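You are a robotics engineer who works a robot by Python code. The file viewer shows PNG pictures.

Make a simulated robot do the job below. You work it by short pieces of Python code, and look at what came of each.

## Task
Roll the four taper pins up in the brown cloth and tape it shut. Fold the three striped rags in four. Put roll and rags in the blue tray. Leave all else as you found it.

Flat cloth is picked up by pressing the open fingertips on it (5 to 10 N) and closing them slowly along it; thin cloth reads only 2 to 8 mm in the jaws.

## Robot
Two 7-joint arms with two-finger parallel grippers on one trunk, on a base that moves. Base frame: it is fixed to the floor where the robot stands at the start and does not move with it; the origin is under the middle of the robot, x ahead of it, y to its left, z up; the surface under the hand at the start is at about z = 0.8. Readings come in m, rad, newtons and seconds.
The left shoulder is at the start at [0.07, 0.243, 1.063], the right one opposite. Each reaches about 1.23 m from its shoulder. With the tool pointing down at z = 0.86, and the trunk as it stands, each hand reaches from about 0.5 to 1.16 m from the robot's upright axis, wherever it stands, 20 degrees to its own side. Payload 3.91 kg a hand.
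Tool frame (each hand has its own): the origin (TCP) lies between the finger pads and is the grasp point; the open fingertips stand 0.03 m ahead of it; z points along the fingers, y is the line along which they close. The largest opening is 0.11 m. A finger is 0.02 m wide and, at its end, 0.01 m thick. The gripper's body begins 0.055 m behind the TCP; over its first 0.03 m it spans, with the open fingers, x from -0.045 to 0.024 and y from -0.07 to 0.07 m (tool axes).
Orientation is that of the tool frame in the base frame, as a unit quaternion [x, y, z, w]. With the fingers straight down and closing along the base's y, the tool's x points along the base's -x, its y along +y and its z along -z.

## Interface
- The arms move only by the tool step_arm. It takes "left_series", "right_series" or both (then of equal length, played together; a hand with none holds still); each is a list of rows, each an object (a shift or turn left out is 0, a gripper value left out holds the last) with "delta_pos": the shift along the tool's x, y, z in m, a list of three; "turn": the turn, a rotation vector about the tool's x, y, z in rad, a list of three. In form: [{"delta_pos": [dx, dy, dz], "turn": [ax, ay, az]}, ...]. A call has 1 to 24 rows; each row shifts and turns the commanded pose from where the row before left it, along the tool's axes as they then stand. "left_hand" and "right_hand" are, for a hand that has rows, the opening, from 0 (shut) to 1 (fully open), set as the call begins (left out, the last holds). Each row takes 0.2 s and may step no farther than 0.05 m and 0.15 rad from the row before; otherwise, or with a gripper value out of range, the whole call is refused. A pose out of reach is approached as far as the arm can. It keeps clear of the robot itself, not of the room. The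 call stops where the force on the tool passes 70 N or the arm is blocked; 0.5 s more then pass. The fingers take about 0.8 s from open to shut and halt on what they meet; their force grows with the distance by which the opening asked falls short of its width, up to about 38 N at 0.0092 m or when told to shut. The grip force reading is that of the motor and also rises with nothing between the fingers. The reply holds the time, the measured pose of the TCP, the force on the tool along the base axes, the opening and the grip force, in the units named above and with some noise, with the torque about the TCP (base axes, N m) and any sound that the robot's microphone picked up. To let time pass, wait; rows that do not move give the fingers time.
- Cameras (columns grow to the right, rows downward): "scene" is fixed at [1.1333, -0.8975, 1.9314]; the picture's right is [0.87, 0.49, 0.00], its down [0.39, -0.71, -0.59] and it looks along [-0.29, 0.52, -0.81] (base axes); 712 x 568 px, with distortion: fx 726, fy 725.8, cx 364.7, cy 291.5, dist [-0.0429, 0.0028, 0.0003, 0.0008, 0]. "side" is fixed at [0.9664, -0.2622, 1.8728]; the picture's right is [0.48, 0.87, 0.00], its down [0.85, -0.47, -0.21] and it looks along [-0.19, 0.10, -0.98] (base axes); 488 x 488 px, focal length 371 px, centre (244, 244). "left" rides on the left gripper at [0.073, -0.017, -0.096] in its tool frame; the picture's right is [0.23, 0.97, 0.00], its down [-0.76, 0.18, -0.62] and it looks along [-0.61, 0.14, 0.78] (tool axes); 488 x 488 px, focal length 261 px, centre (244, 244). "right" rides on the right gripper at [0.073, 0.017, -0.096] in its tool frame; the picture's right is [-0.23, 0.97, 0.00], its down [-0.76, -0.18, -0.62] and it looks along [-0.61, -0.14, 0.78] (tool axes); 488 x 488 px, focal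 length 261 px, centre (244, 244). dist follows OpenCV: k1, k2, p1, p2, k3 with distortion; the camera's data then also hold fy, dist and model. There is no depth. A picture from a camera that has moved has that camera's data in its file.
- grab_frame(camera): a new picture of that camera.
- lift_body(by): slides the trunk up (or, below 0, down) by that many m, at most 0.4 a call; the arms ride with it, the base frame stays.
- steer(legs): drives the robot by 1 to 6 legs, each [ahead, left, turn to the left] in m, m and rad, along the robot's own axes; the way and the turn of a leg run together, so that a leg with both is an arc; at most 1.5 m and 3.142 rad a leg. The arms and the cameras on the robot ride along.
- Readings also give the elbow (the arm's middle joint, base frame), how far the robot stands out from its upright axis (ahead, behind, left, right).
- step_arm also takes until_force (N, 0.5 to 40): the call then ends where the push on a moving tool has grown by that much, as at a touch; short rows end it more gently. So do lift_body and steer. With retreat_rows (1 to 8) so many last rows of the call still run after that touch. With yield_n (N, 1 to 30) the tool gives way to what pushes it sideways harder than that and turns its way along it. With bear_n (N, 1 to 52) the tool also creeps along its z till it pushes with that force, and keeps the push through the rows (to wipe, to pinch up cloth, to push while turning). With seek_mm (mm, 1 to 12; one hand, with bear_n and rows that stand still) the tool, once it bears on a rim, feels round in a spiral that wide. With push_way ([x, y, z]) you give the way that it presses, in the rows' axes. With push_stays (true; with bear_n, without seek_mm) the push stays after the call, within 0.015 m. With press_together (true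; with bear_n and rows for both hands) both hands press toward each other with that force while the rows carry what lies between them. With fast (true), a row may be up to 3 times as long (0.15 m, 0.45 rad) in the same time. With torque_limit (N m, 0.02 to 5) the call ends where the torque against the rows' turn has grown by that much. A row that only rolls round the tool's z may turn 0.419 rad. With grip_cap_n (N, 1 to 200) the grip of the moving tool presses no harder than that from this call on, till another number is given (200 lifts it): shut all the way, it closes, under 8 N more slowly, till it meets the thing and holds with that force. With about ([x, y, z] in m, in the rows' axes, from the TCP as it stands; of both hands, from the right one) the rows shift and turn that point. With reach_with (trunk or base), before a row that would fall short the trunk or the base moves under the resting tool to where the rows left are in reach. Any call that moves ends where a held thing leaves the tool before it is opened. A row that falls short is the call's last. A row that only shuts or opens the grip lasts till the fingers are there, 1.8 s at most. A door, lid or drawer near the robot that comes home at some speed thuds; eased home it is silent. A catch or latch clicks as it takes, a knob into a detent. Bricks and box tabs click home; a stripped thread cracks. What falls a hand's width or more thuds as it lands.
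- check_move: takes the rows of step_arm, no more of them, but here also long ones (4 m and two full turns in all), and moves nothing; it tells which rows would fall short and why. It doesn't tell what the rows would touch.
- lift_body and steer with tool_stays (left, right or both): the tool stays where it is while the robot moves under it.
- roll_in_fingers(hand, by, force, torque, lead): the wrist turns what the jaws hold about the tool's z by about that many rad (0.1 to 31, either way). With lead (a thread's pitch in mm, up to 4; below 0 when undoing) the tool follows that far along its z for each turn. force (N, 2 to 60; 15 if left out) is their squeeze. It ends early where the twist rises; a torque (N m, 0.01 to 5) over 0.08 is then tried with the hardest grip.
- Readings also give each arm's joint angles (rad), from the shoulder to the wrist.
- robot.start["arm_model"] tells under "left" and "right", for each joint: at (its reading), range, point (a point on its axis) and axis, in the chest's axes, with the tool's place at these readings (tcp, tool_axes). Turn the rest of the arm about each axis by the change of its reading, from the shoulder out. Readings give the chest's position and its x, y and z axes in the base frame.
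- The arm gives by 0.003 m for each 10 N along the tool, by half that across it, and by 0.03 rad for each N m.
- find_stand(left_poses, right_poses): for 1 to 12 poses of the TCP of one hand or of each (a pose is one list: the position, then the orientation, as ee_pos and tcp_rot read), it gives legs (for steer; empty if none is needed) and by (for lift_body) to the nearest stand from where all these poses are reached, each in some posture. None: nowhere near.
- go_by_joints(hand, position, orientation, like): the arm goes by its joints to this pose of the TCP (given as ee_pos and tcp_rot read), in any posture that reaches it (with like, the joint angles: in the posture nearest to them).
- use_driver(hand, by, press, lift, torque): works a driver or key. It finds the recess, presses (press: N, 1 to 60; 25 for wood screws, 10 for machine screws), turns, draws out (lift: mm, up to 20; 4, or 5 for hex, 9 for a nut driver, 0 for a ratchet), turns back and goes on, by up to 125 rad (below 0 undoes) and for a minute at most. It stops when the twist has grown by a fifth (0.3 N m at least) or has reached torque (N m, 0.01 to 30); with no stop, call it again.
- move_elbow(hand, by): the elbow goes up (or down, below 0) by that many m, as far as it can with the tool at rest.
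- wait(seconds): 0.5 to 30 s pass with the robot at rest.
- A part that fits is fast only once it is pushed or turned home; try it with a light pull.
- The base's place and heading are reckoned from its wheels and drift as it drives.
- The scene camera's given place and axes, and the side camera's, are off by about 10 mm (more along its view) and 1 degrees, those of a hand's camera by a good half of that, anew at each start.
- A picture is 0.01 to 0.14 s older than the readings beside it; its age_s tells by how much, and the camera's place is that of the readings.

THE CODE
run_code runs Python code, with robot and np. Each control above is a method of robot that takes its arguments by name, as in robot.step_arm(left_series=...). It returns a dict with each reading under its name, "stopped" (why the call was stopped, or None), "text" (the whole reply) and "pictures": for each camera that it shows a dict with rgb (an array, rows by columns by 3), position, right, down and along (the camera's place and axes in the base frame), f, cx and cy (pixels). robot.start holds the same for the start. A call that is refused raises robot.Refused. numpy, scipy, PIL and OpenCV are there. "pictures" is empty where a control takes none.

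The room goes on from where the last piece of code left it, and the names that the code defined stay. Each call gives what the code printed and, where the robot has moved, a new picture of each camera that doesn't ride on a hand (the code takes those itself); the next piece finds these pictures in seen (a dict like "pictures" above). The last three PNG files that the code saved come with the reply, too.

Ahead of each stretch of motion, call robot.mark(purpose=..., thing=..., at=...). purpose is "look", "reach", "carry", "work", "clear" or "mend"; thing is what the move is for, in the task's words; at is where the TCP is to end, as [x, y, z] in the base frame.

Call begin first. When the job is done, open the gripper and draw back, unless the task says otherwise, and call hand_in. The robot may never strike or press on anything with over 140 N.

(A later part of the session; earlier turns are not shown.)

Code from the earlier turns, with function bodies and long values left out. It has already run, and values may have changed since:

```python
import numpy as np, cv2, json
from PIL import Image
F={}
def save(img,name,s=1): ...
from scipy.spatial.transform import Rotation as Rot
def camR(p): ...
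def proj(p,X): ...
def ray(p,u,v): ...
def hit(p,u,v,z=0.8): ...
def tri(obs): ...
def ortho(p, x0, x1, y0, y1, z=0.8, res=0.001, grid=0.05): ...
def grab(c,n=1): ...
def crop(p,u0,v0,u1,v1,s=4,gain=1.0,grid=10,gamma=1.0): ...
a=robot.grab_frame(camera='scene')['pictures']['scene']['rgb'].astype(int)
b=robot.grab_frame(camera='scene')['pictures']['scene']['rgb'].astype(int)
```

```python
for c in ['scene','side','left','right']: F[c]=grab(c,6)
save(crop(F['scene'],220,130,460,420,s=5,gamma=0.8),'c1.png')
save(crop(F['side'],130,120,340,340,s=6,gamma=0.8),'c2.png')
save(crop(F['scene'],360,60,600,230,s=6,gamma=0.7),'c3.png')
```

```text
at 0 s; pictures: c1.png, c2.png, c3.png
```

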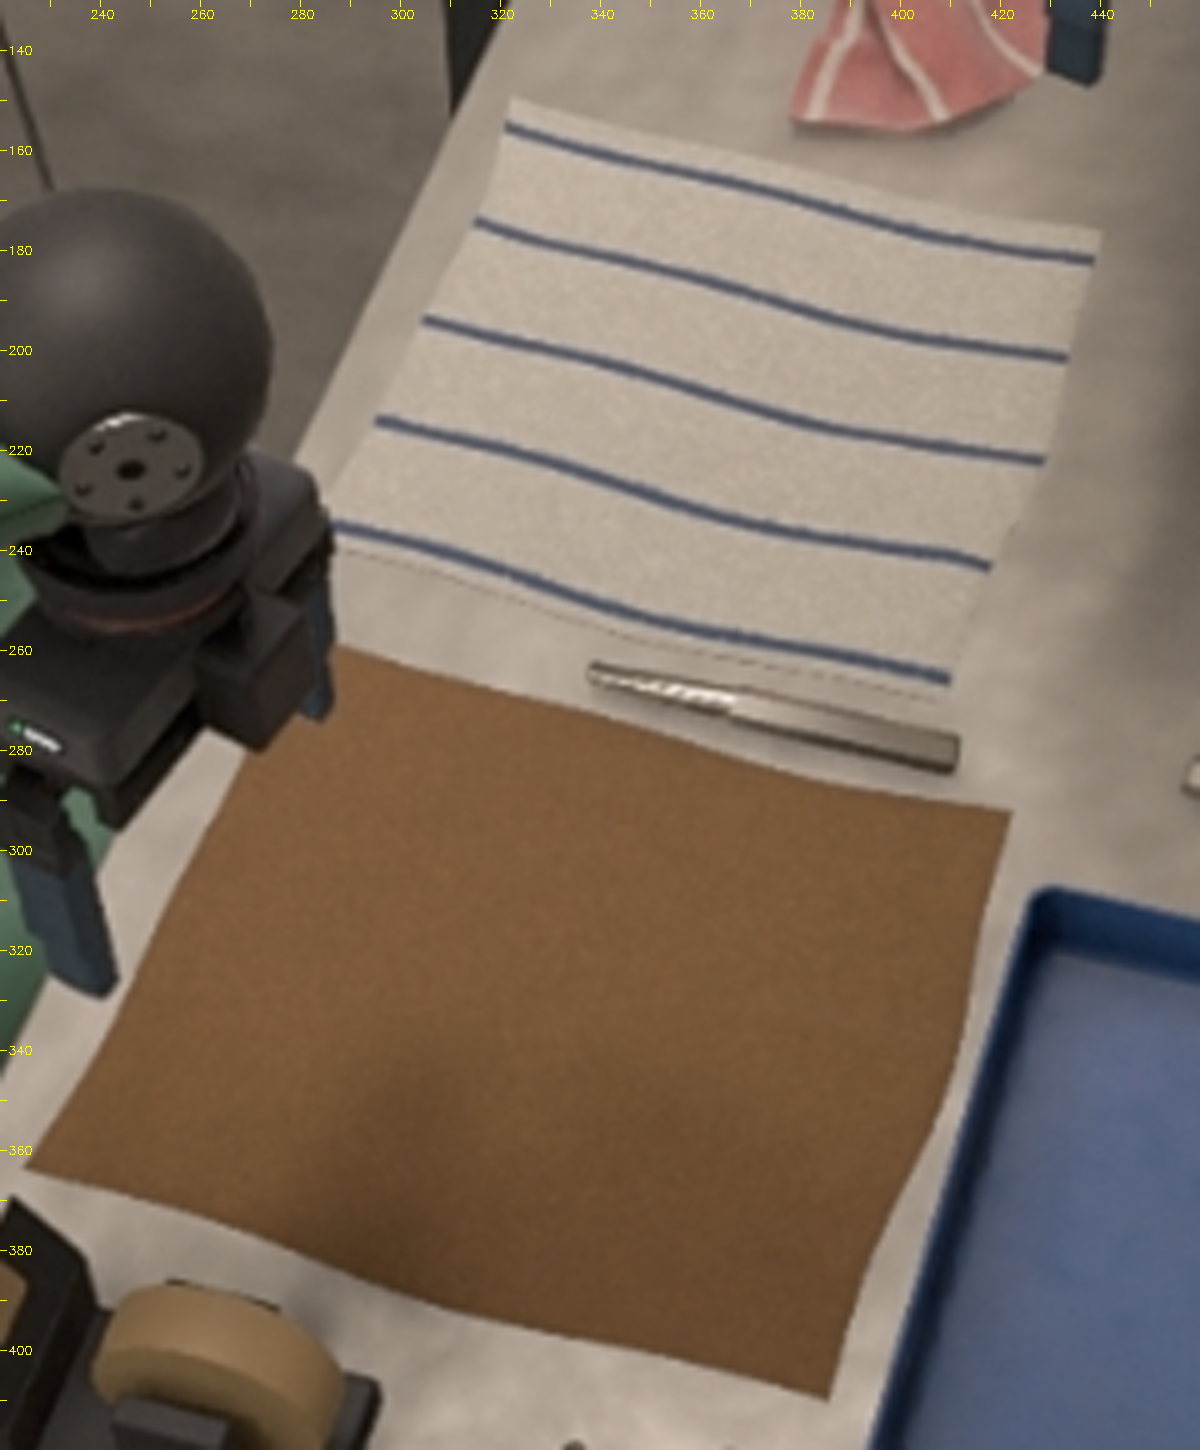

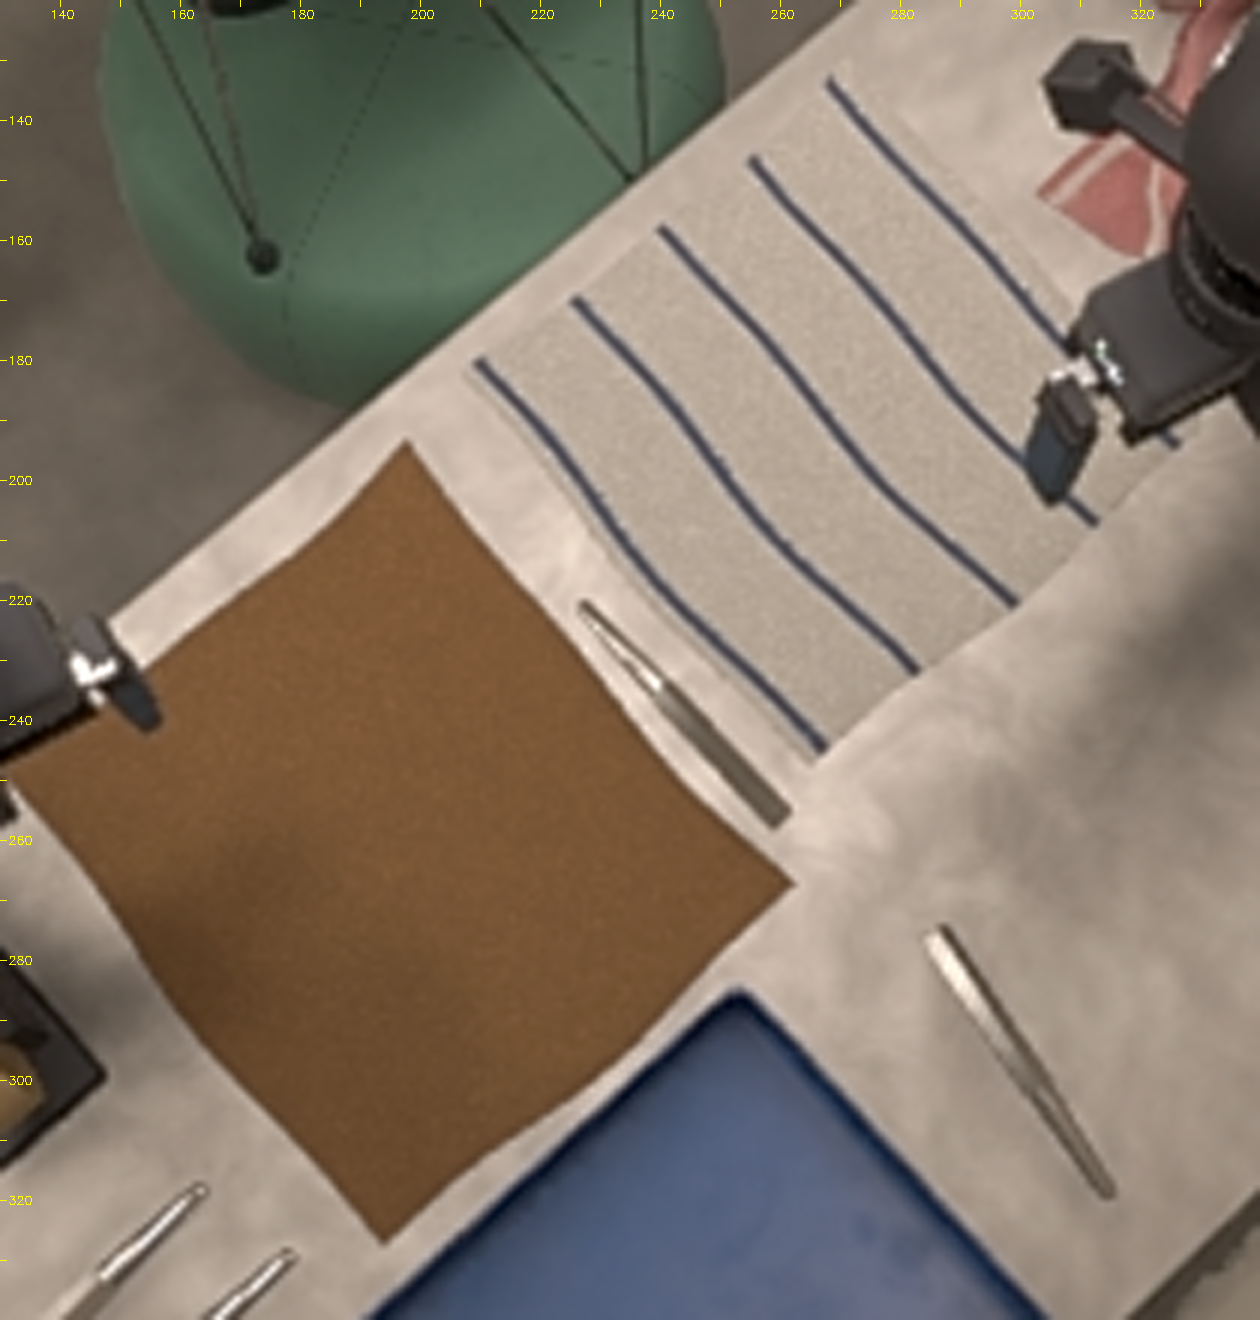

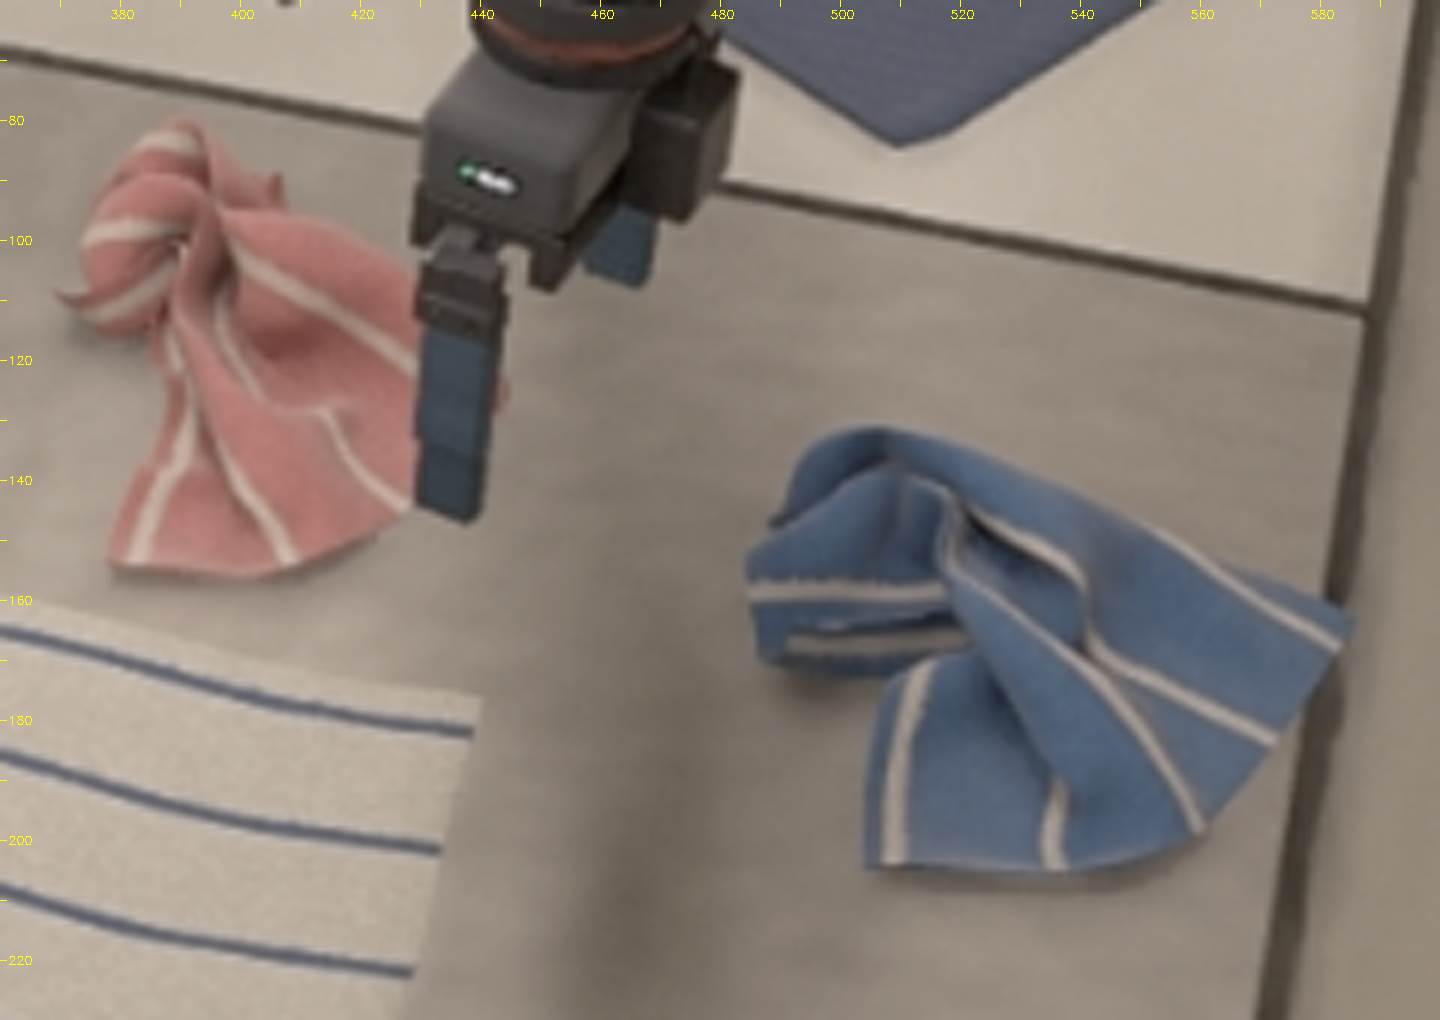

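```python
S=dict(robot.start)
def pose(h,r=None):
    r=r or S
    return np.array(r[h+'_ee_pos'],float), Rot.from_quat(r[h+'_tcp_rot'])
for h in ['left','right']:
    P,R=pose(h)
    for y in (-0.055,0.055):
        for x in (0.01,-0.01):
            X=P+R.apply([x,y,0.03])
            print(h,x,y,[ (c,proj(F[c],X).round(1).tolist()) for c in (h,'scene','side')])
save(crop(F['left'],70,70,400,280,s=4,gamma=0.6),'c1.png')
save(crop(F['right'],110,20,488,300,s=4,gamma=0.6),'c2.png')
save(crop(F['scene'],130,390,560,568,s=3,gamma=0.8),'c3.png')
```

```text
left 0.01 -0.055 [('left', [140.3, 168.4]), ('scene', [433.0, 146.8]), ('side', [302.6, 194.9])]
left -0.01 -0.055 [('left', [140.8, 202.7]), ('scene', [443.3, 150.6]), ('side', [307.0, 202.1])]
left 0.01 0.055 [('left', [342.2, 211.3]), ('scene', [459.0, 111.1]), ('side', [342.3, 173.7])]
left -0.01 0.055 [('left', [327.2, 238.9]), ('scene', [468.9, 114.6]), ('side', [346.8, 180.6])]
right 0.01 -0.055 [('right', [144.4, 212.5]), ('scene', [235.0, 329.1]), ('side', [106.2, 256.5])]
right -0.01 -0.055 [('right', [159.4, 239.9]), ('scene', [245.9, 334.6]), ('side', [109.7, 263.9])]
right 0.01 0.055 [('right', [345.5, 169.8]), ('scene', [274.9, 278.4]), ('side', [148.4, 234.5])]
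right -0.01 0.055 [('right', [345.2, 203.7]), ('scene', [285.5, 283.3]), ('side', [152.0, 241.7])]
at 0 s; pictures: c1.png, c2.png, c3.png
```

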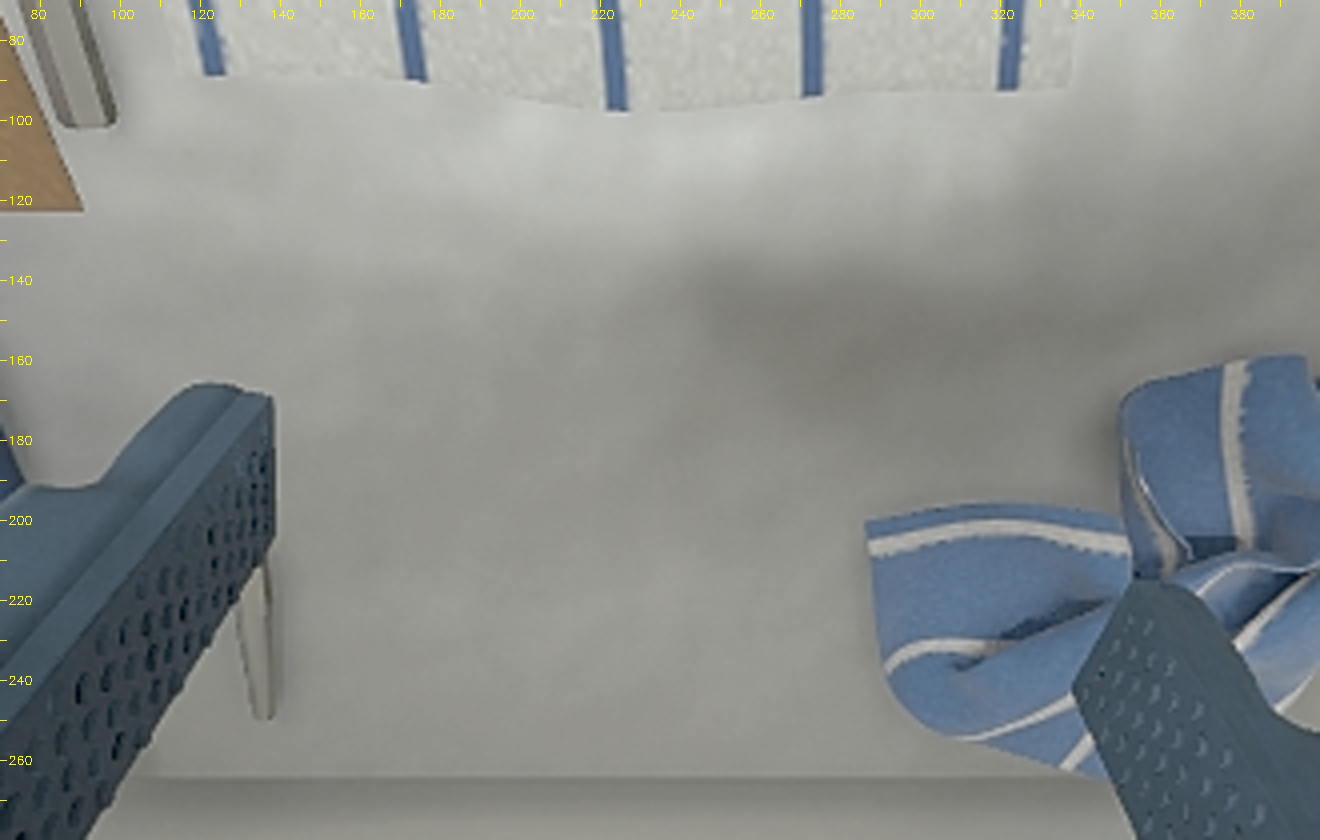

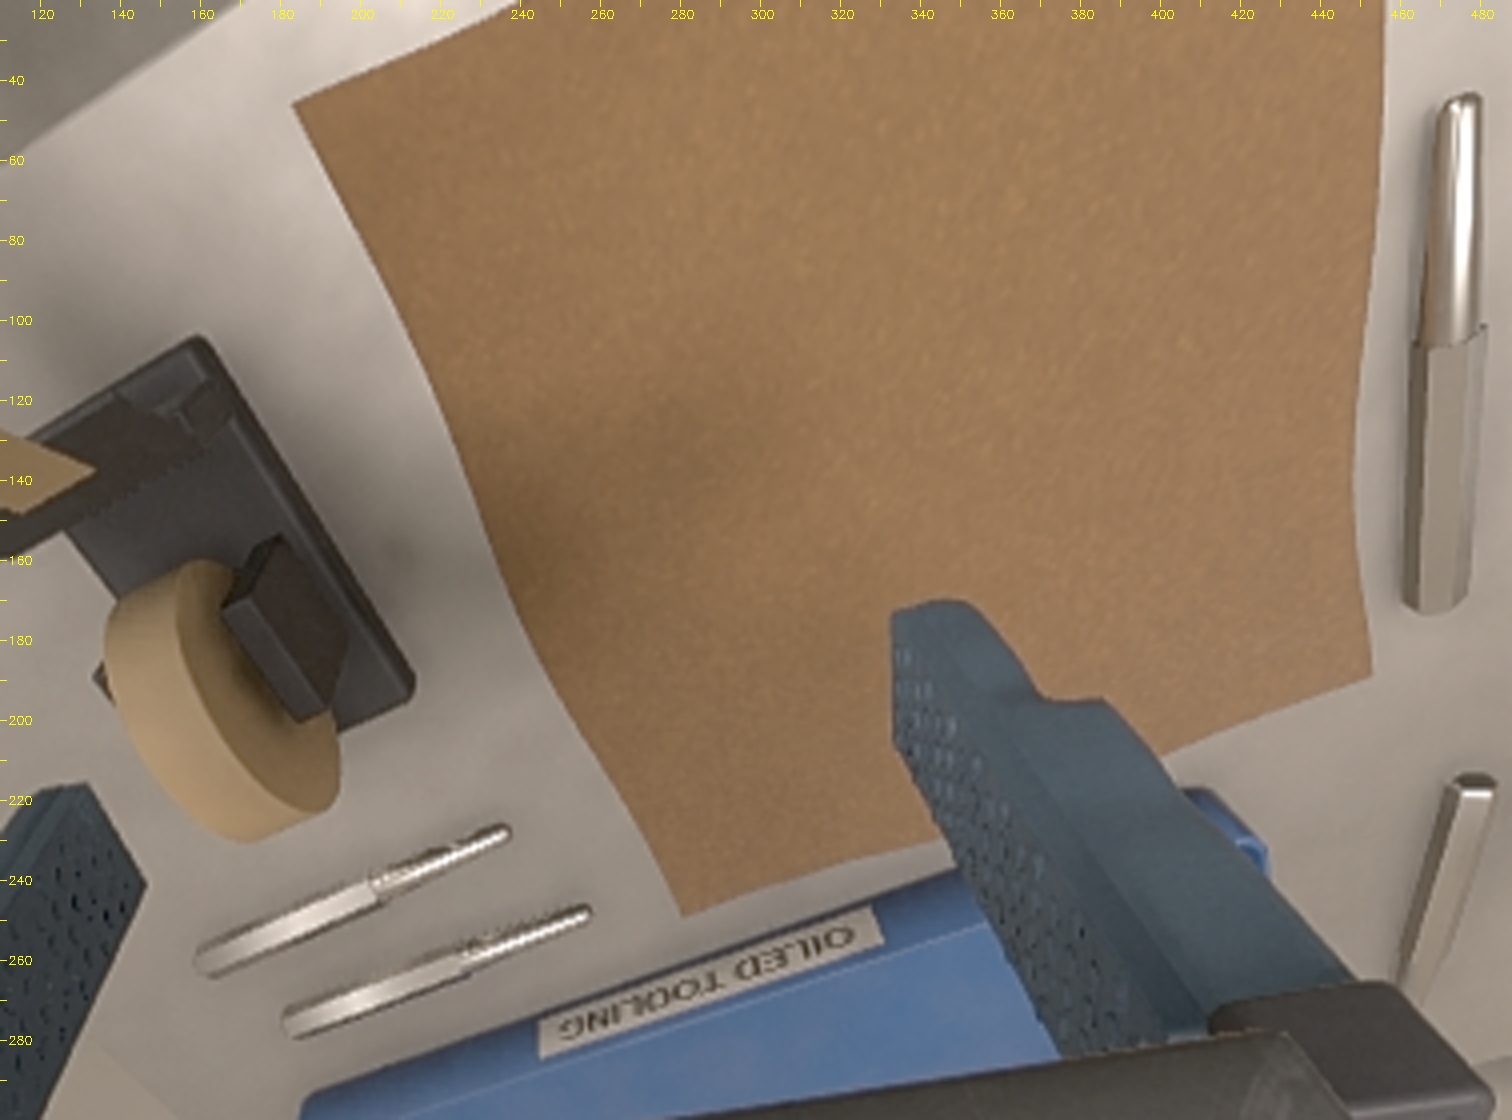

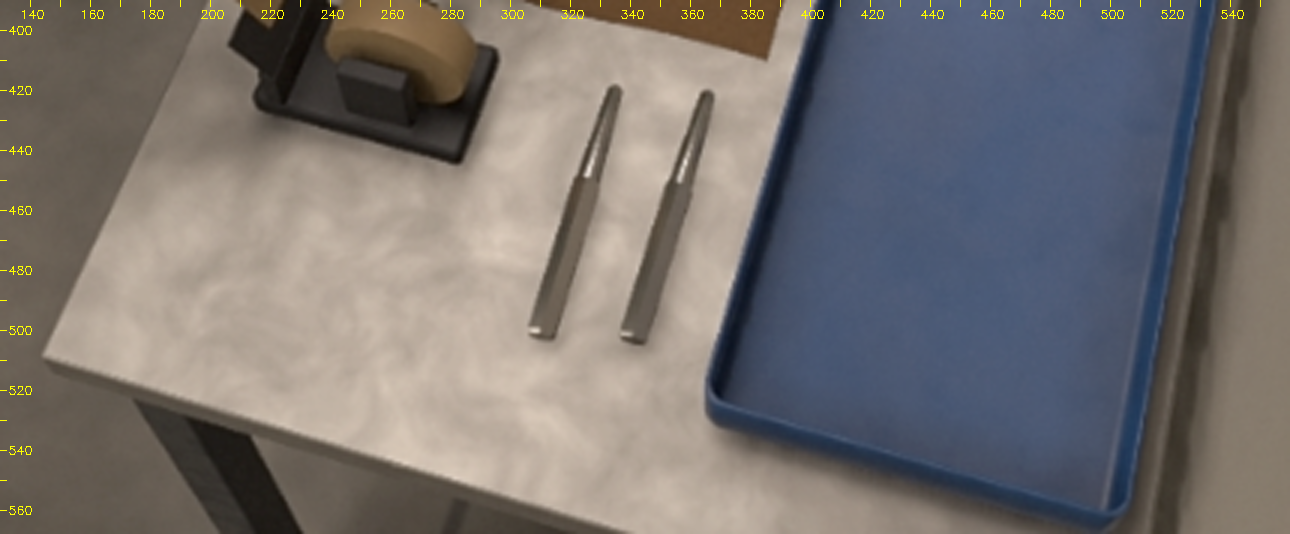

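```python
from scipy.optimize import least_squares
# calibration: for each camera a shift (camera axes) and a small turn (camera axes)
CAL={c:np.zeros(6) for c in ['scene','side','left','right']}
def cal(p,c,par=None):
    par=CAL[c] if par is None else par
    q=dict(p); R0=camR(p); U,_,Vt=np.linalg.svd(R0); R0=U@Vt
    q['position']=np.asarray(p['position'])+R0.T@par[:3]
    R1=Rot.from_rotvec(par[3:]).as_matrix().T@R0
    q['right'],q['down'],q['along']=R1
    return q
RAW={'0'+c:(c,F[c]) for c in F}
# points: name -> dict(kind='plane'/'free'/'known', X, obs=[(frame,u,v,sigma)])
PT={}
def addpt(name,kind,obs,X=None,dz=0.0):
    if name in PT: PT[name]['obs']+=obs
    else: PT[name]=dict(kind=kind,obs=list(obs),X=X,dz=dz)
sc,sd,le,ri='0scene','0side','0left','0right'
addpt('A','plane',[(sc,422.6,292.2,.5),(sd,262.7,267.3,.5),(le,91.2,122.8,.7),(ri,453.2,188.7,.7)],dz=.001)
addpt('B','plane',[(sc,386,410,.5),(sd,194.2,327.5,.5),(ri,280.5,249.2,.7)],dz=.001)
addpt('C','plane',[(sc,224.4,363.4,.5),(ri,183,45.8,.7)],dz=.001)
for n,a,b,c in [('s1',(438.8,182),(326.3,194.3),(322,92.7)),('s2',(433.6,201.6),(312.8,207.3),(273,94.3)),('s3',(428.8,222.2),(299.5,220.8),(224.5,97.8)),('s4',(418.2,243.4),(283.2,232),(174,90.3)),('s5',(410,266),(267.5,245.2),(123.7,89))]:
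    addpt(n,'plane',[(sc,*a,.5),(sd,*b,.5),(le,*c,.7)],dz=.002)
for n,a,b in [('n1',(321,155.2),(267.8,133.2)),('n2',(314.8,174.2),(255.2,146)),('n3',(304.6,193.8),(239.8,157.8)),('n4',(295.2,214.2),(225.5,169.5))]:
    addpt(n,'plane',[(sc,*a,.5),(sd,*b,.5)],dz=.002)
addpt('tc','plane',[(sc,144,508.7,.7),(sd,46.5,307.5,1.5)])
addpt('tTL','free',[(sc,195.8,364.2,.5),(ri,70.5,106.7,.7)])
addpt('tTR','free',[(sc,189.7,376.2,.5),(ri,48.8,121.7,.7),(sd,86.6,263.6,1)])
addpt('tRL','free',[(sc,225.5,387,.5),(ri,134.5,137.5,.7),(sd,110.9,272.4,.7)])
addpt('tRR','free',[(sc,220.2,399.5,.5),(ri,115.3,148.8,.7),(sd,103.6,278.4,.7)])
addpt('ledR','free',[(sc,206,404.8,.6),(ri,82.5,151.8,.8),(sd,92.3,279.8,.7)])
addpt('ledL','free',[(sc,222.3,369,.6),(sd,112.3,263.5,.7)])
addpt('bluec','free',[(sc,504,204.5,.6),(le,286.3,200.2,.8)])
addpt('redc','free',[(sc,377.8,154.2,.6),(sd,302.7,152.2,.7)])
def fp(h,x,y,z=0.03,r=None):
    P,R=pose(h,r); return P+R.apply([x,y,z])
addpt('l1','known',[(le,138,169.3,1.5)],X=fp('left',.01,-.055))
addpt('l2','known',[(le,139,205,1.5),(sc,440.2,145.2,1),(sd,308,202.5,1)],X=fp('left',-.01,-.055))
addpt('l3','known',[(le,353.3,215.3,1.5)],X=fp('left',.01,.055))
addpt('l4','known',[(le,338,242.5,1.5),(sc,466.7,108.2,1)],X=fp('left',-.01,.055))
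addpt('r1','known',[(ri,131.8,215.8,1.5)],X=fp('right',.01,-.055))
addpt('r2','known',[(ri,146.7,241.3,1.5),(sc,243.8,325.5,1)],X=fp('right',-.01,-.055))
addpt('r3','known',[(ri,332.8,173.3,1.5)],X=fp('right',.01,.055))
addpt('r4','known',[(ri,333.3,204.5,1.5),(sc,284.2,274.2,1),(sd,154.2,242,1)],X=fp('right',-.01,.055))
ZT=0.8; ZTs=0.02
def BA(verbose=True):
    global ZT
    cams=list(CAL); names=[n for n in PT if PT[n]['kind']!='known']
    x0=[CAL[c] for c in cams]+[[ZT]]
    for n in names:
        P=PT[n]; ob=[(cal(RAW[f][1],RAW[f][0]),u,v) for f,u,v,s in P['obs']]
        x0.append(hit(*ob[0],ZT)[:2] if P['kind']=='plane' else tri(ob)[0])
    x0=np.concatenate(x0)
    def unpack(x):
        cp={c:x[6*i:6*i+6] for i,c in enumerate(cams)}; zt=x[24]; k=25; XX={}
        for n in PT:
            P=PT[n]
            if P['kind']=='known': XX[n]=P['X']
            elif P['kind']=='plane': XX[n]=np.r_[x[k:k+2],zt+P['dz']]; k+=2
            else: XX[n]=x[k:k+3]; k+=3
        return cp,zt,XX
    def res(x,show=False):
        cp,zt,XX=unpack(x); fr={f:cal(p,c,cp[c]) for f,(c,p) in RAW.items()}; out=[]
        for n,P in PT.items():
            for f,u,v,s in P['obs']:
                e=proj(fr[f],XX[n])-[u,v]; out+=list(e/s)
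                if show and np.abs(e/s).max()>1.5: print('  res',n,f,e.round(1))
        for c in cams:
            k=1 if c in('scene','side') else .6
            out+=list(cp[c]/(k*np.array([.008,.008,.015,.012,.012,.012])))
        out.append((zt-ZT0)/ZTs)
        return np.array(out)
    s=least_squares(res,x0,x_scale=0.01,loss='soft_l1',f_scale=2)
    cp,zt,XX=unpack(s.x); res(s.x,verbose)
    for c in cams: CAL[c]=cp[c].copy()
    ZT=zt
    for n in names: PT[n]['X']=XX[n]
    cov=np.linalg.inv(s.jac.T@s.jac)
    print('cost',s.cost,'ZT',zt,'+-',cov[24,24]**.5)
    for c in cams: print(c,CAL[c].round(4))
ZT0=0.8
BA()
for n in PT: print(n,np.round(PT[n]['X'],4))
C={c:cal(F[c],c) for c in F}
save(ortho(C['scene'],0.35,1.25,-0.85,0.55,z=ZT),'o_scene.png')
save(ortho(C['side'],0.35,1.25,-0.85,0.55,z=ZT),'o_side.png')
```

```text
cost 9.865748195052106 ZT 0.796884068572672 +- 0.0017819599387056263
scene [-0.      0.0038 -0.0107 -0.0084  0.0036 -0.0043]
side [-0.0017 -0.0003 -0.0031  0.0013 -0.002   0.0013]
left [-0.0022 -0.0026  0.0087  0.001  -0.003   0.0006]
right [ 0.0059 -0.0016  0.0006 -0.002   0.0061  0.0005]
A [ 0.8434 -0.135   0.7979]
B [ 0.8998 -0.3914  0.7979]
C [ 0.6026 -0.4525  0.7979]
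s1 [0.743  0.1454 0.7989]
s2 [0.7582 0.0876 0.7989]
s3 [0.7752 0.0304 0.7989]
s4 [ 0.7813 -0.0309  0.7989]
s5 [ 0.7935 -0.0908  0.7989]
n1 [0.4775 0.0906 0.7989]
n2 [0.4965 0.0335 0.7989]
n3 [ 0.5081 -0.0277  0.7989]
n4 [ 0.5215 -0.0862  0.7989]
tc [ 0.645  -0.7349  0.7969]
tTL [ 0.6203 -0.5254  0.9211]
tTR [ 0.6257 -0.548   0.9216]
tRL [ 0.6621 -0.515   0.8655]
tRR [ 0.668  -0.539   0.8665]
ledR [ 0.6602 -0.5633  0.8816]
ledL [ 0.6463 -0.4974  0.8847]
bluec [0.8926 0.1501 0.8024]
redc [0.5883 0.1527 0.8021]
l1 [0.771  0.003  1.0467]
l2 [0.791  0.003  1.0467]
l3 [0.771  0.113  1.0469]
l4 [0.791  0.113  1.0469]
r1 [ 0.6708 -0.4689  1.0141]
r2 [ 0.6908 -0.4689  1.0141]
r3 [ 0.6708 -0.3589  1.0141]
r4 [ 0.6908 -0.3589  1.0141]
at 0 s; pictures: o_scene.png, o_side.png
```

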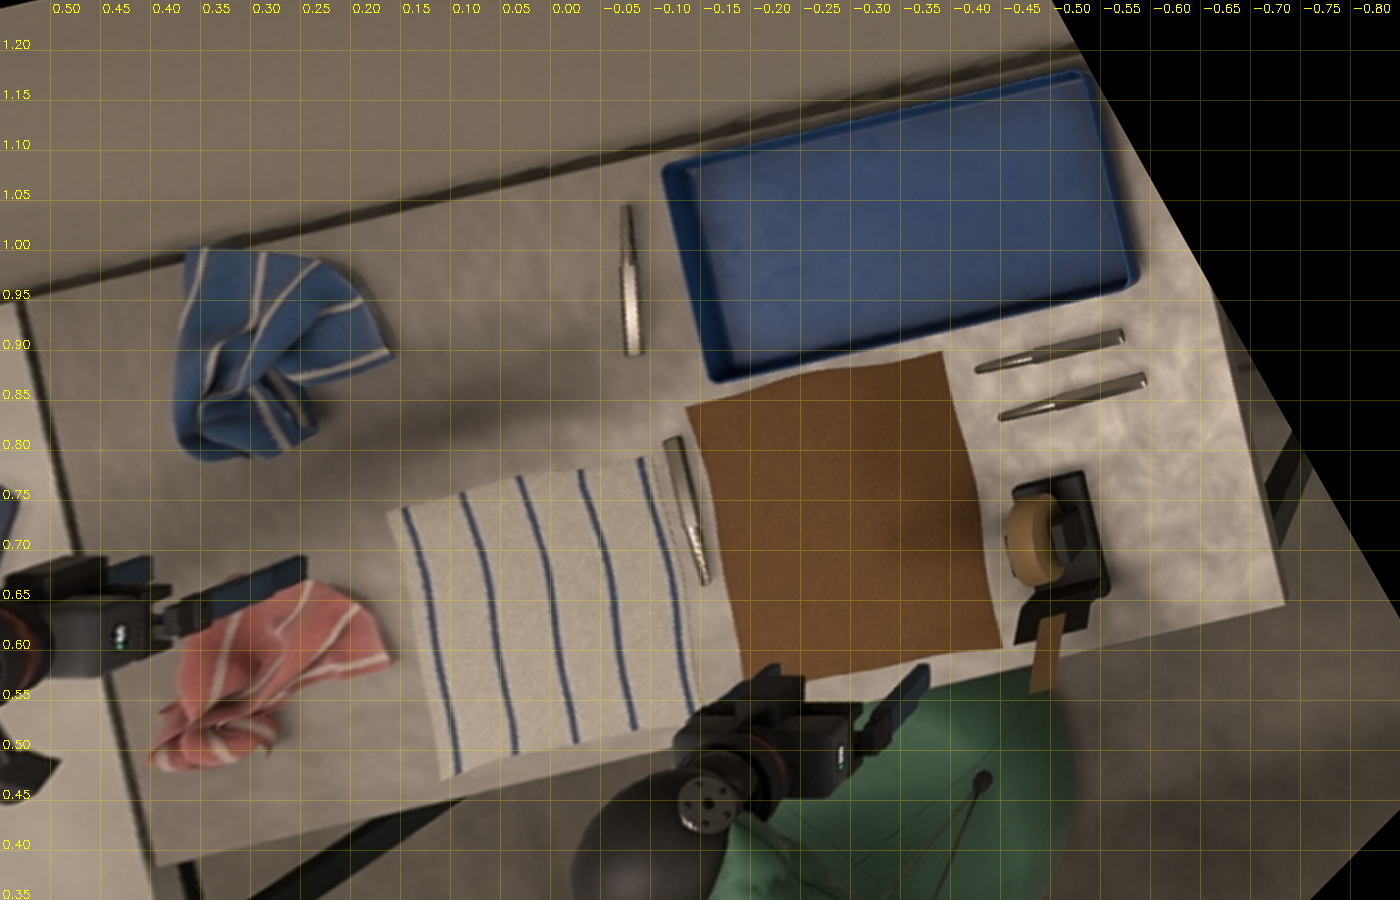

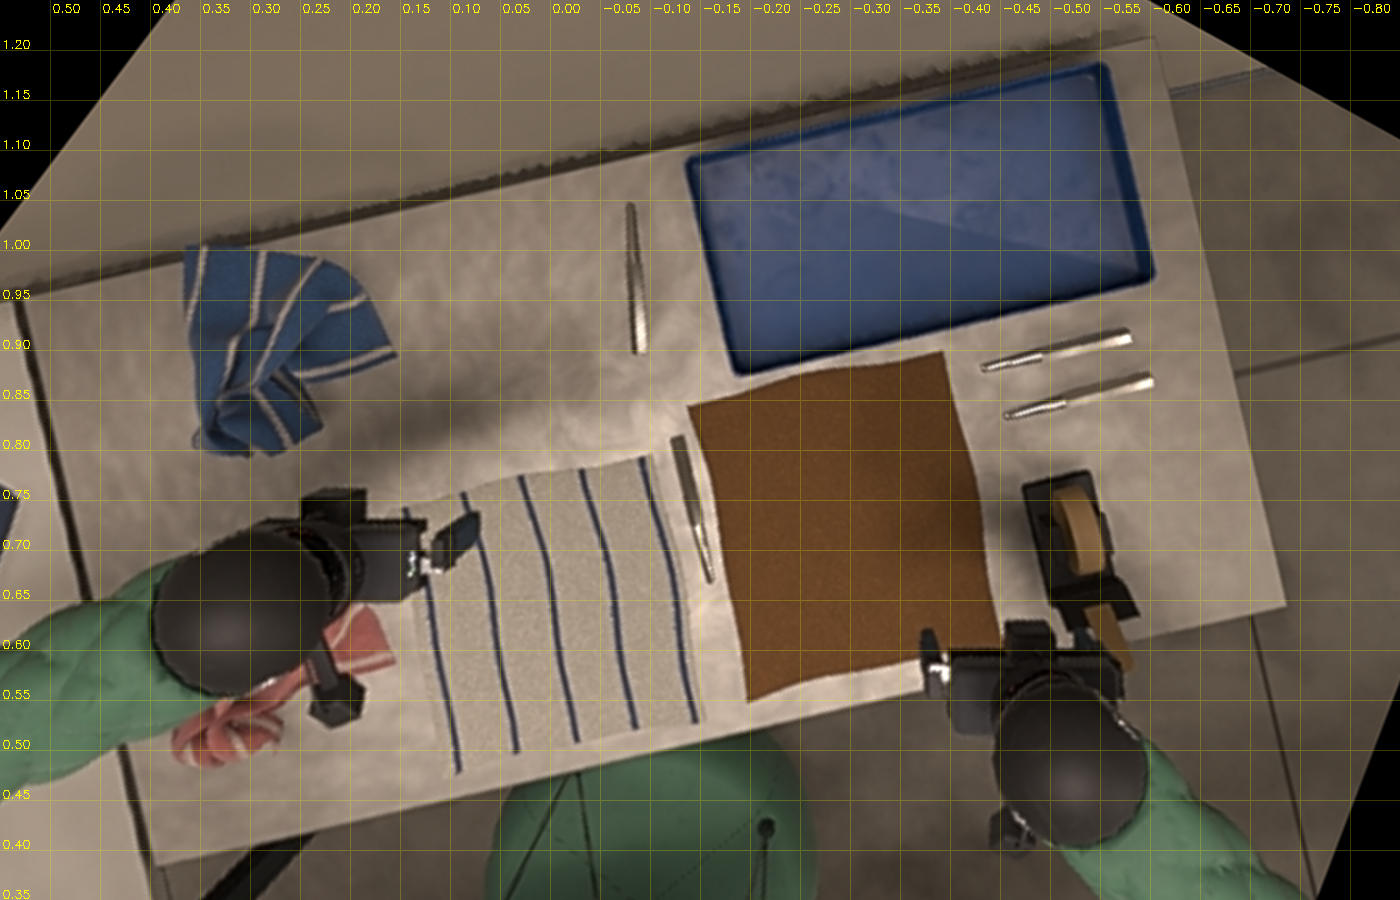

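```python
TH=np.radians(12.9)
Uv=np.array([np.cos(TH),np.sin(TH),0]); Vv=np.array([-np.sin(TH),np.cos(TH),0]); Zv=np.array([0,0,1.])
RT=np.stack([Uv,Vv,Zv],1)
def W(u,v,h=0.0): return u*Uv+v*Vv+np.array([0,0,ZT+h])
def Tb(X): X=np.asarray(X,float); return np.array([X@Uv,X@Vv,X[2]-ZT])
def ortT(p,u0,u1,v0,v1,h=0.0,res=0.0005,grid=0.02,gamma=0.8,lab=2):
    us=u1-(np.arange(int(round((u1-u0)/res)))+.5)*res; vs=v1-(np.arange(int(round((v1-v0)/res)))+.5)*res
    UU,VV=np.meshgrid(us,vs,indexing='ij')
    X=UU[...,None]*Uv+VV[...,None]*Vv+np.array([0,0,ZT+h])
    uv=proj(p,X).astype(np.float32)-0.5
    im=cv2.remap(np.ascontiguousarray(p['rgb']),uv[...,0],uv[...,1],cv2.INTER_CUBIC)
    im=(255*(im/255.)**gamma).astype(np.uint8)
    if grid:
        ov=im.copy()
        gu=range(int(np.ceil(u0/grid)),int(np.floor(u1/grid))+1); gv=range(int(np.ceil(v0/grid)),int(np.floor(v1/grid))+1)
        for i in gu:
            r=int(round((u1-i*grid)/res)); cv2.line(ov,(0,r),(im.shape[1],r),(255,255,0),1)
        for i in gv:
            c=int(round((v1-i*grid)/res)); cv2.line(ov,(c,0),(c,im.shape[0]),(255,255,0),1)
        im=cv2.addWeighted(im,0.82,ov,0.18,0)
        for i in gu:
            if i%lab==0: cv2.putText(im,'%.2f'%(i*grid),(2,int(round((u1-i*grid)/res))+4),cv2.FONT_HERSHEY_SIMPLEX,0.42,(255,255,0),1)
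        for i in gv:
            if i%lab==0: cv2.putText(im,'%.2f'%(i*grid),(int(round((v1-i*grid)/res))-18,12),cv2.FONT_HERSHEY_SIMPLEX,0.42,(255,255,0),1)
    return im
save(ortT(C['right'],0.46,1.06,-0.82,-0.22,h=.008),'c1.png')
save(ortT(C['side'],0.46,1.06,-0.82,-0.22,h=.008),'c2.png')
save(ortT(C['scene'],0.46,1.06,-0.82,-0.22,h=.008),'c3.png')
for n in PT:
    if PT[n]['kind']!='known': print(n,Tb(PT[n]['X']).round(4))
print('D',Tb(hit(C['side'],197.8,193.2,ZT+.001)))
print('tray corner near right top',[Tb(x) for x in [tri([(C['scene'],367,524),(C['side'],138.5,388)])[0],tri([(C['scene'],429,308),(C['side'],253,285.5)])[0],tri([(C['scene'],543,335),(C['side'],305,343)])[0]]])
```

```text
A [ 0.792  -0.3199  0.001 ]
B [ 0.7897 -0.5824  0.001 ]
C [ 0.4863 -0.5756  0.001 ]
s1 [ 0.7567 -0.0242  0.002 ]
s2 [ 0.7587 -0.0839  0.002 ]
s3 [ 0.7624 -0.1435  0.002 ]
s4 [ 0.7546 -0.2046  0.002 ]
s5 [ 0.7532 -0.2657  0.002 ]
n1 [ 0.4857 -0.0183  0.002 ]
n2 [ 0.4914 -0.0782  0.002 ]
n3 [ 0.4891 -0.1404  0.002 ]
n4 [ 0.4891 -0.2005  0.002 ]
tc [ 0.4647 -0.8604  0.    ]
tTL [ 0.4873 -0.6506  0.1243]
tTR [ 0.4875 -0.6738  0.1247]
tRL [ 0.5304 -0.6499  0.0686]
tRR [ 0.5308 -0.6745  0.0696]
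ledR [ 0.5178 -0.6965  0.0847]
ledL [ 0.519  -0.6291  0.0878]
bluec [ 0.9036 -0.0529  0.0056]
redc [0.6076 0.0175 0.0052]
D [ 0.49012808 -0.31418423  0.001     ]
tray corner near right top [array([ 0.81459461, -0.79139846,  0.03028203]), array([ 0.81572421, -0.38211654,  0.04408009]), array([ 1.02450174, -0.38195902,  0.04487956])]
at 0 s; pictures: c1.png, c2.png, c3.png
```

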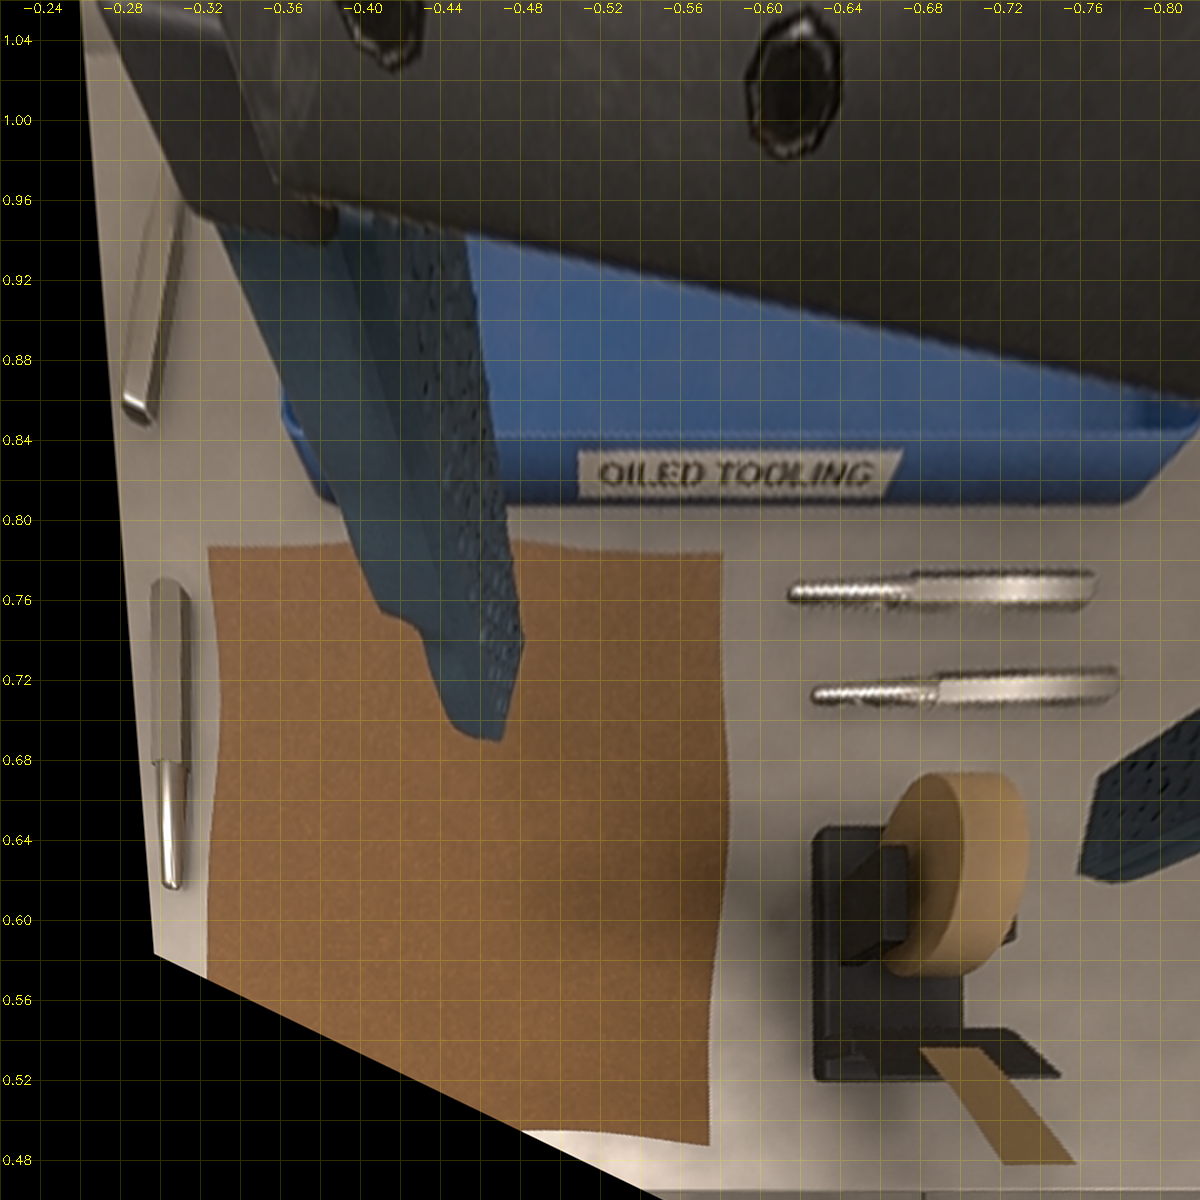

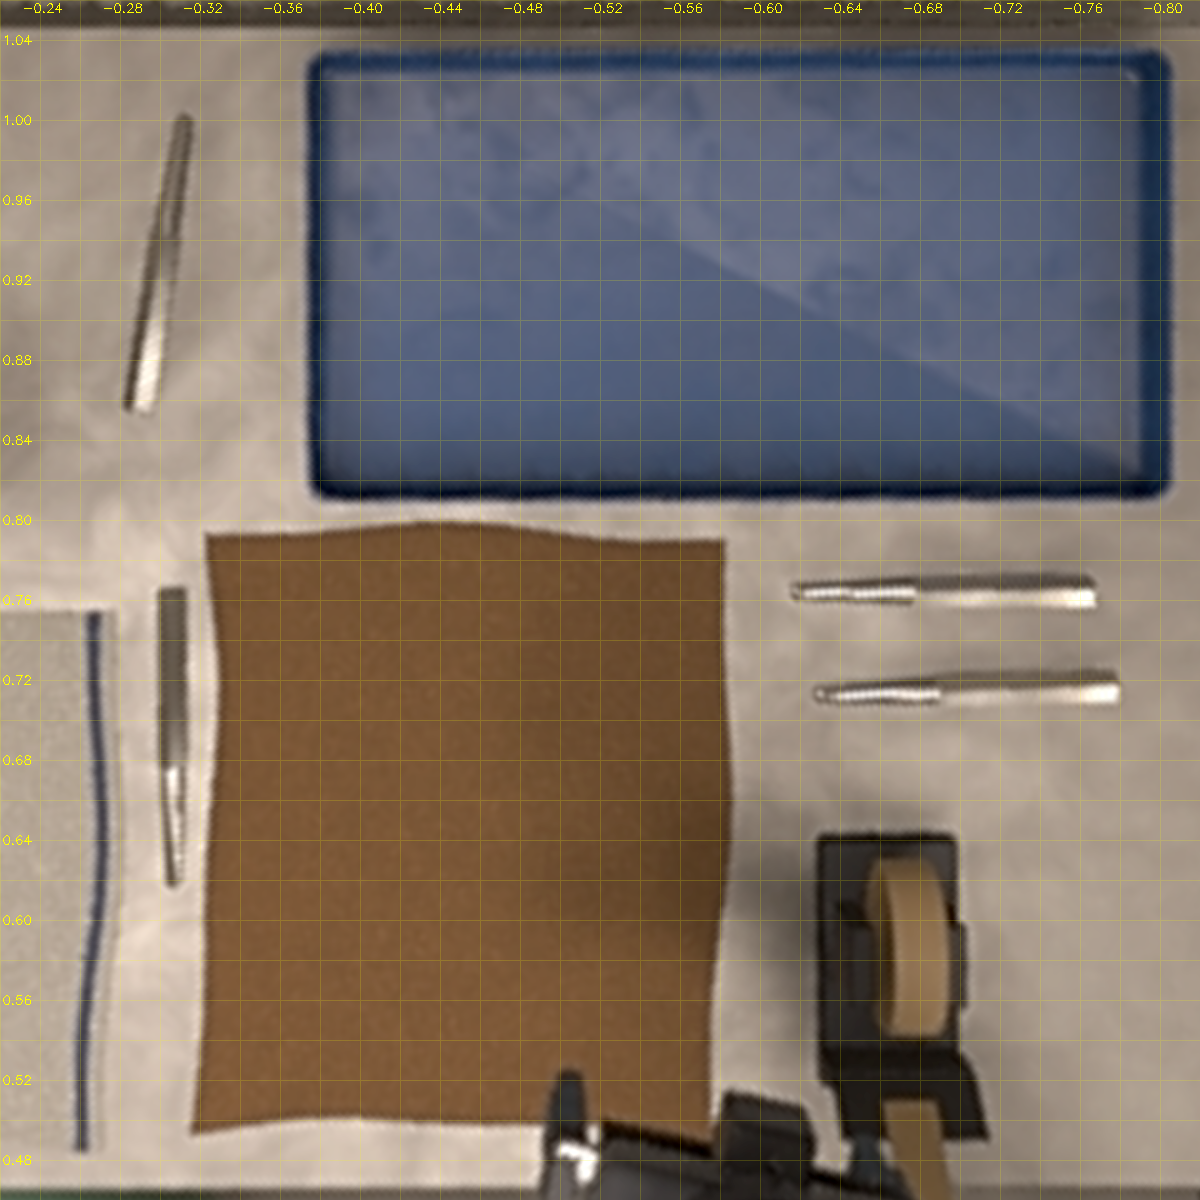

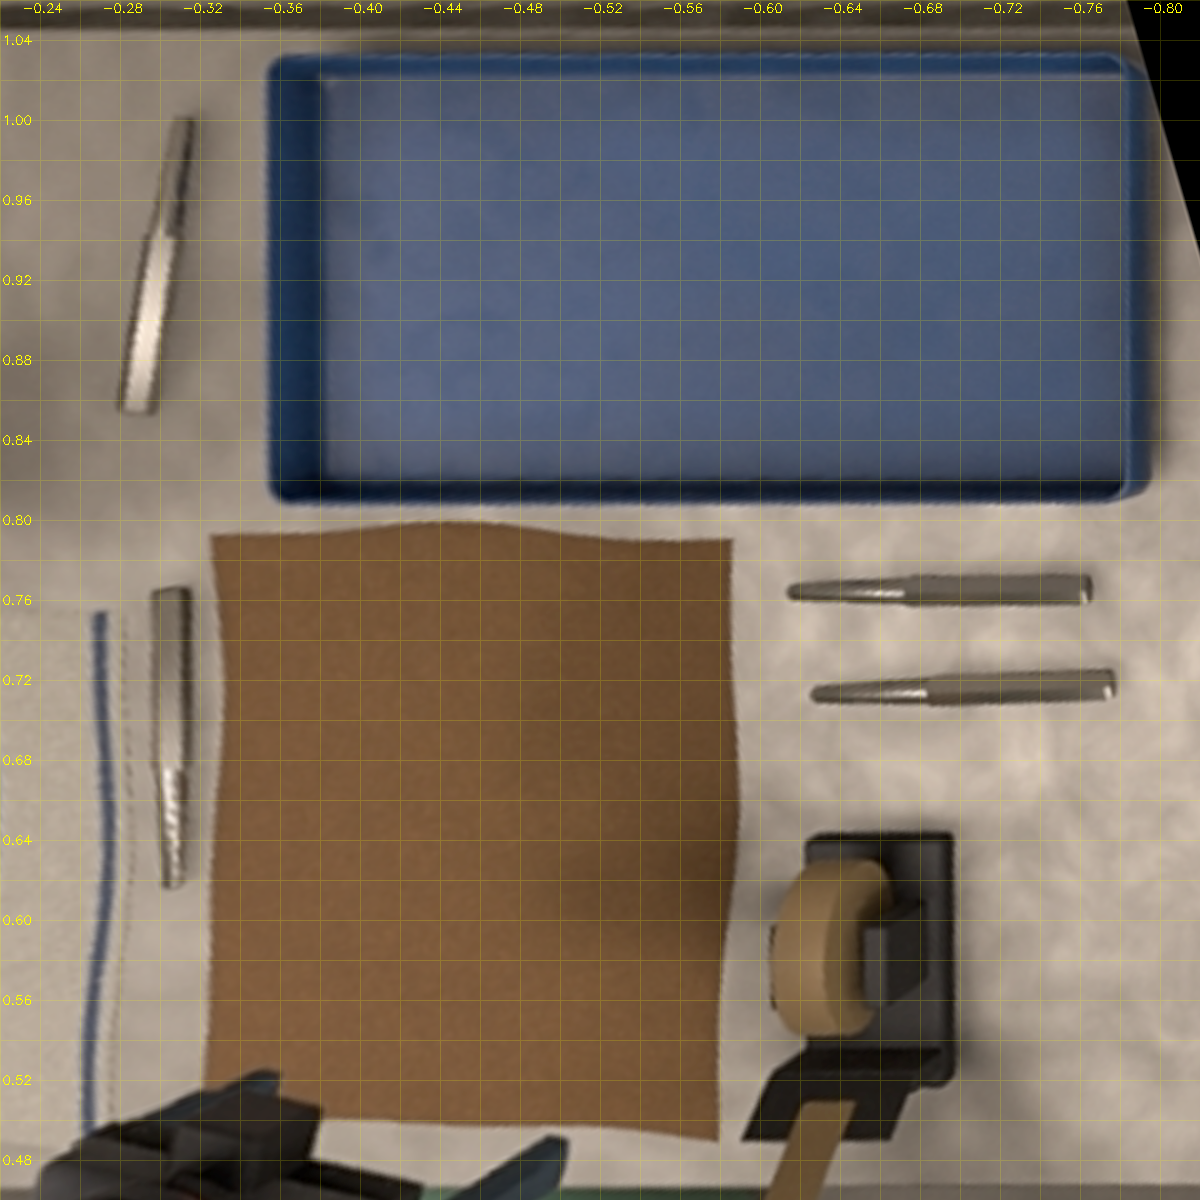

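```python
a=crop(F['right'],445,30,488,290,s=4,gamma=0.8,grid=0)
b=crop(F['left'],35,0,115,110,s=9,gamma=0.8,grid=0)
c=crop(F['right'],445,200,488,260,s=12,gamma=0.8,grid=0)
H=max(a.shape[0],b.shape[0],c.shape[0])
pad=lambda i: np.pad(i,((0,H-i.shape[0]),(0,10),(0,0)))
save(np.hstack([pad(a),pad(b),pad(c)]),'c1.png')
save(crop(F['scene'],295,410,385,515,s=9,gamma=0.8),'c2.png')
AM=robot.start['arm_model']
def chest(r=None,dz=0):
    r=r or S
    return np.array(r['chest position'])+[0,0,dz], np.array(r['chest axes']).T
def fk(h,q,dz=0,full=False):
    m=AM[h]; R=np.eye(3); t=np.zeros(3); pts=[]; axs=[]
    for i in range(7):
        a=np.array(m['axis'][i]); a/=np.linalg.norm(a); p=np.array(m['point'][i])
        pts.append(R@p+t); axs.append(R@a)
        Ri=Rot.from_rotvec(a*(q[i]-m['at'][i])).as_matrix()
        t=R@(p-Ri@p)+t; R=R@Ri
    cp,cR=chest(dz=dz)
    P=cp+cR@(R@np.array(m['tcp'])+t); RR=cR@R@np.array(m['tool_axes']).T
    if full: return P,RR,np.array([cp+cR@p for p in pts]),np.array([cR@a for a in axs])
    return P,RR
for h in ('left','right'):
    P,RR,pts,axs=fk(h,S[h+'_joint angles'],full=True); print(h,P.round(4),Rot.from_matrix(RR).as_quat().round(3)); print(pts.round(3))
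```

```text
left [0.7715 0.0607 1.0843] [-0.001  1.     0.001  0.004]
[[0.07  0.156 1.063]
 [0.07  0.243 1.063]
 [0.202 0.327 1.104]
 [0.529 0.494 1.204]
 [0.628 0.366 1.233]
 [0.77  0.06  1.274]
 [0.771 0.061 1.219]]
right [ 0.6714 -0.4112  1.0528] [ 0.     1.    -0.001  0.004]
[[ 0.07  -0.156  1.063]
 [ 0.07  -0.242  1.063]
 [ 0.127 -0.392  1.088]
 [ 0.292 -0.728  1.156]
 [ 0.43  -0.645  1.189]
 [ 0.67  -0.411  1.243]
 [ 0.67  -0.411  1.188]]
at 0 s; pictures: c1.png, c2.png
```

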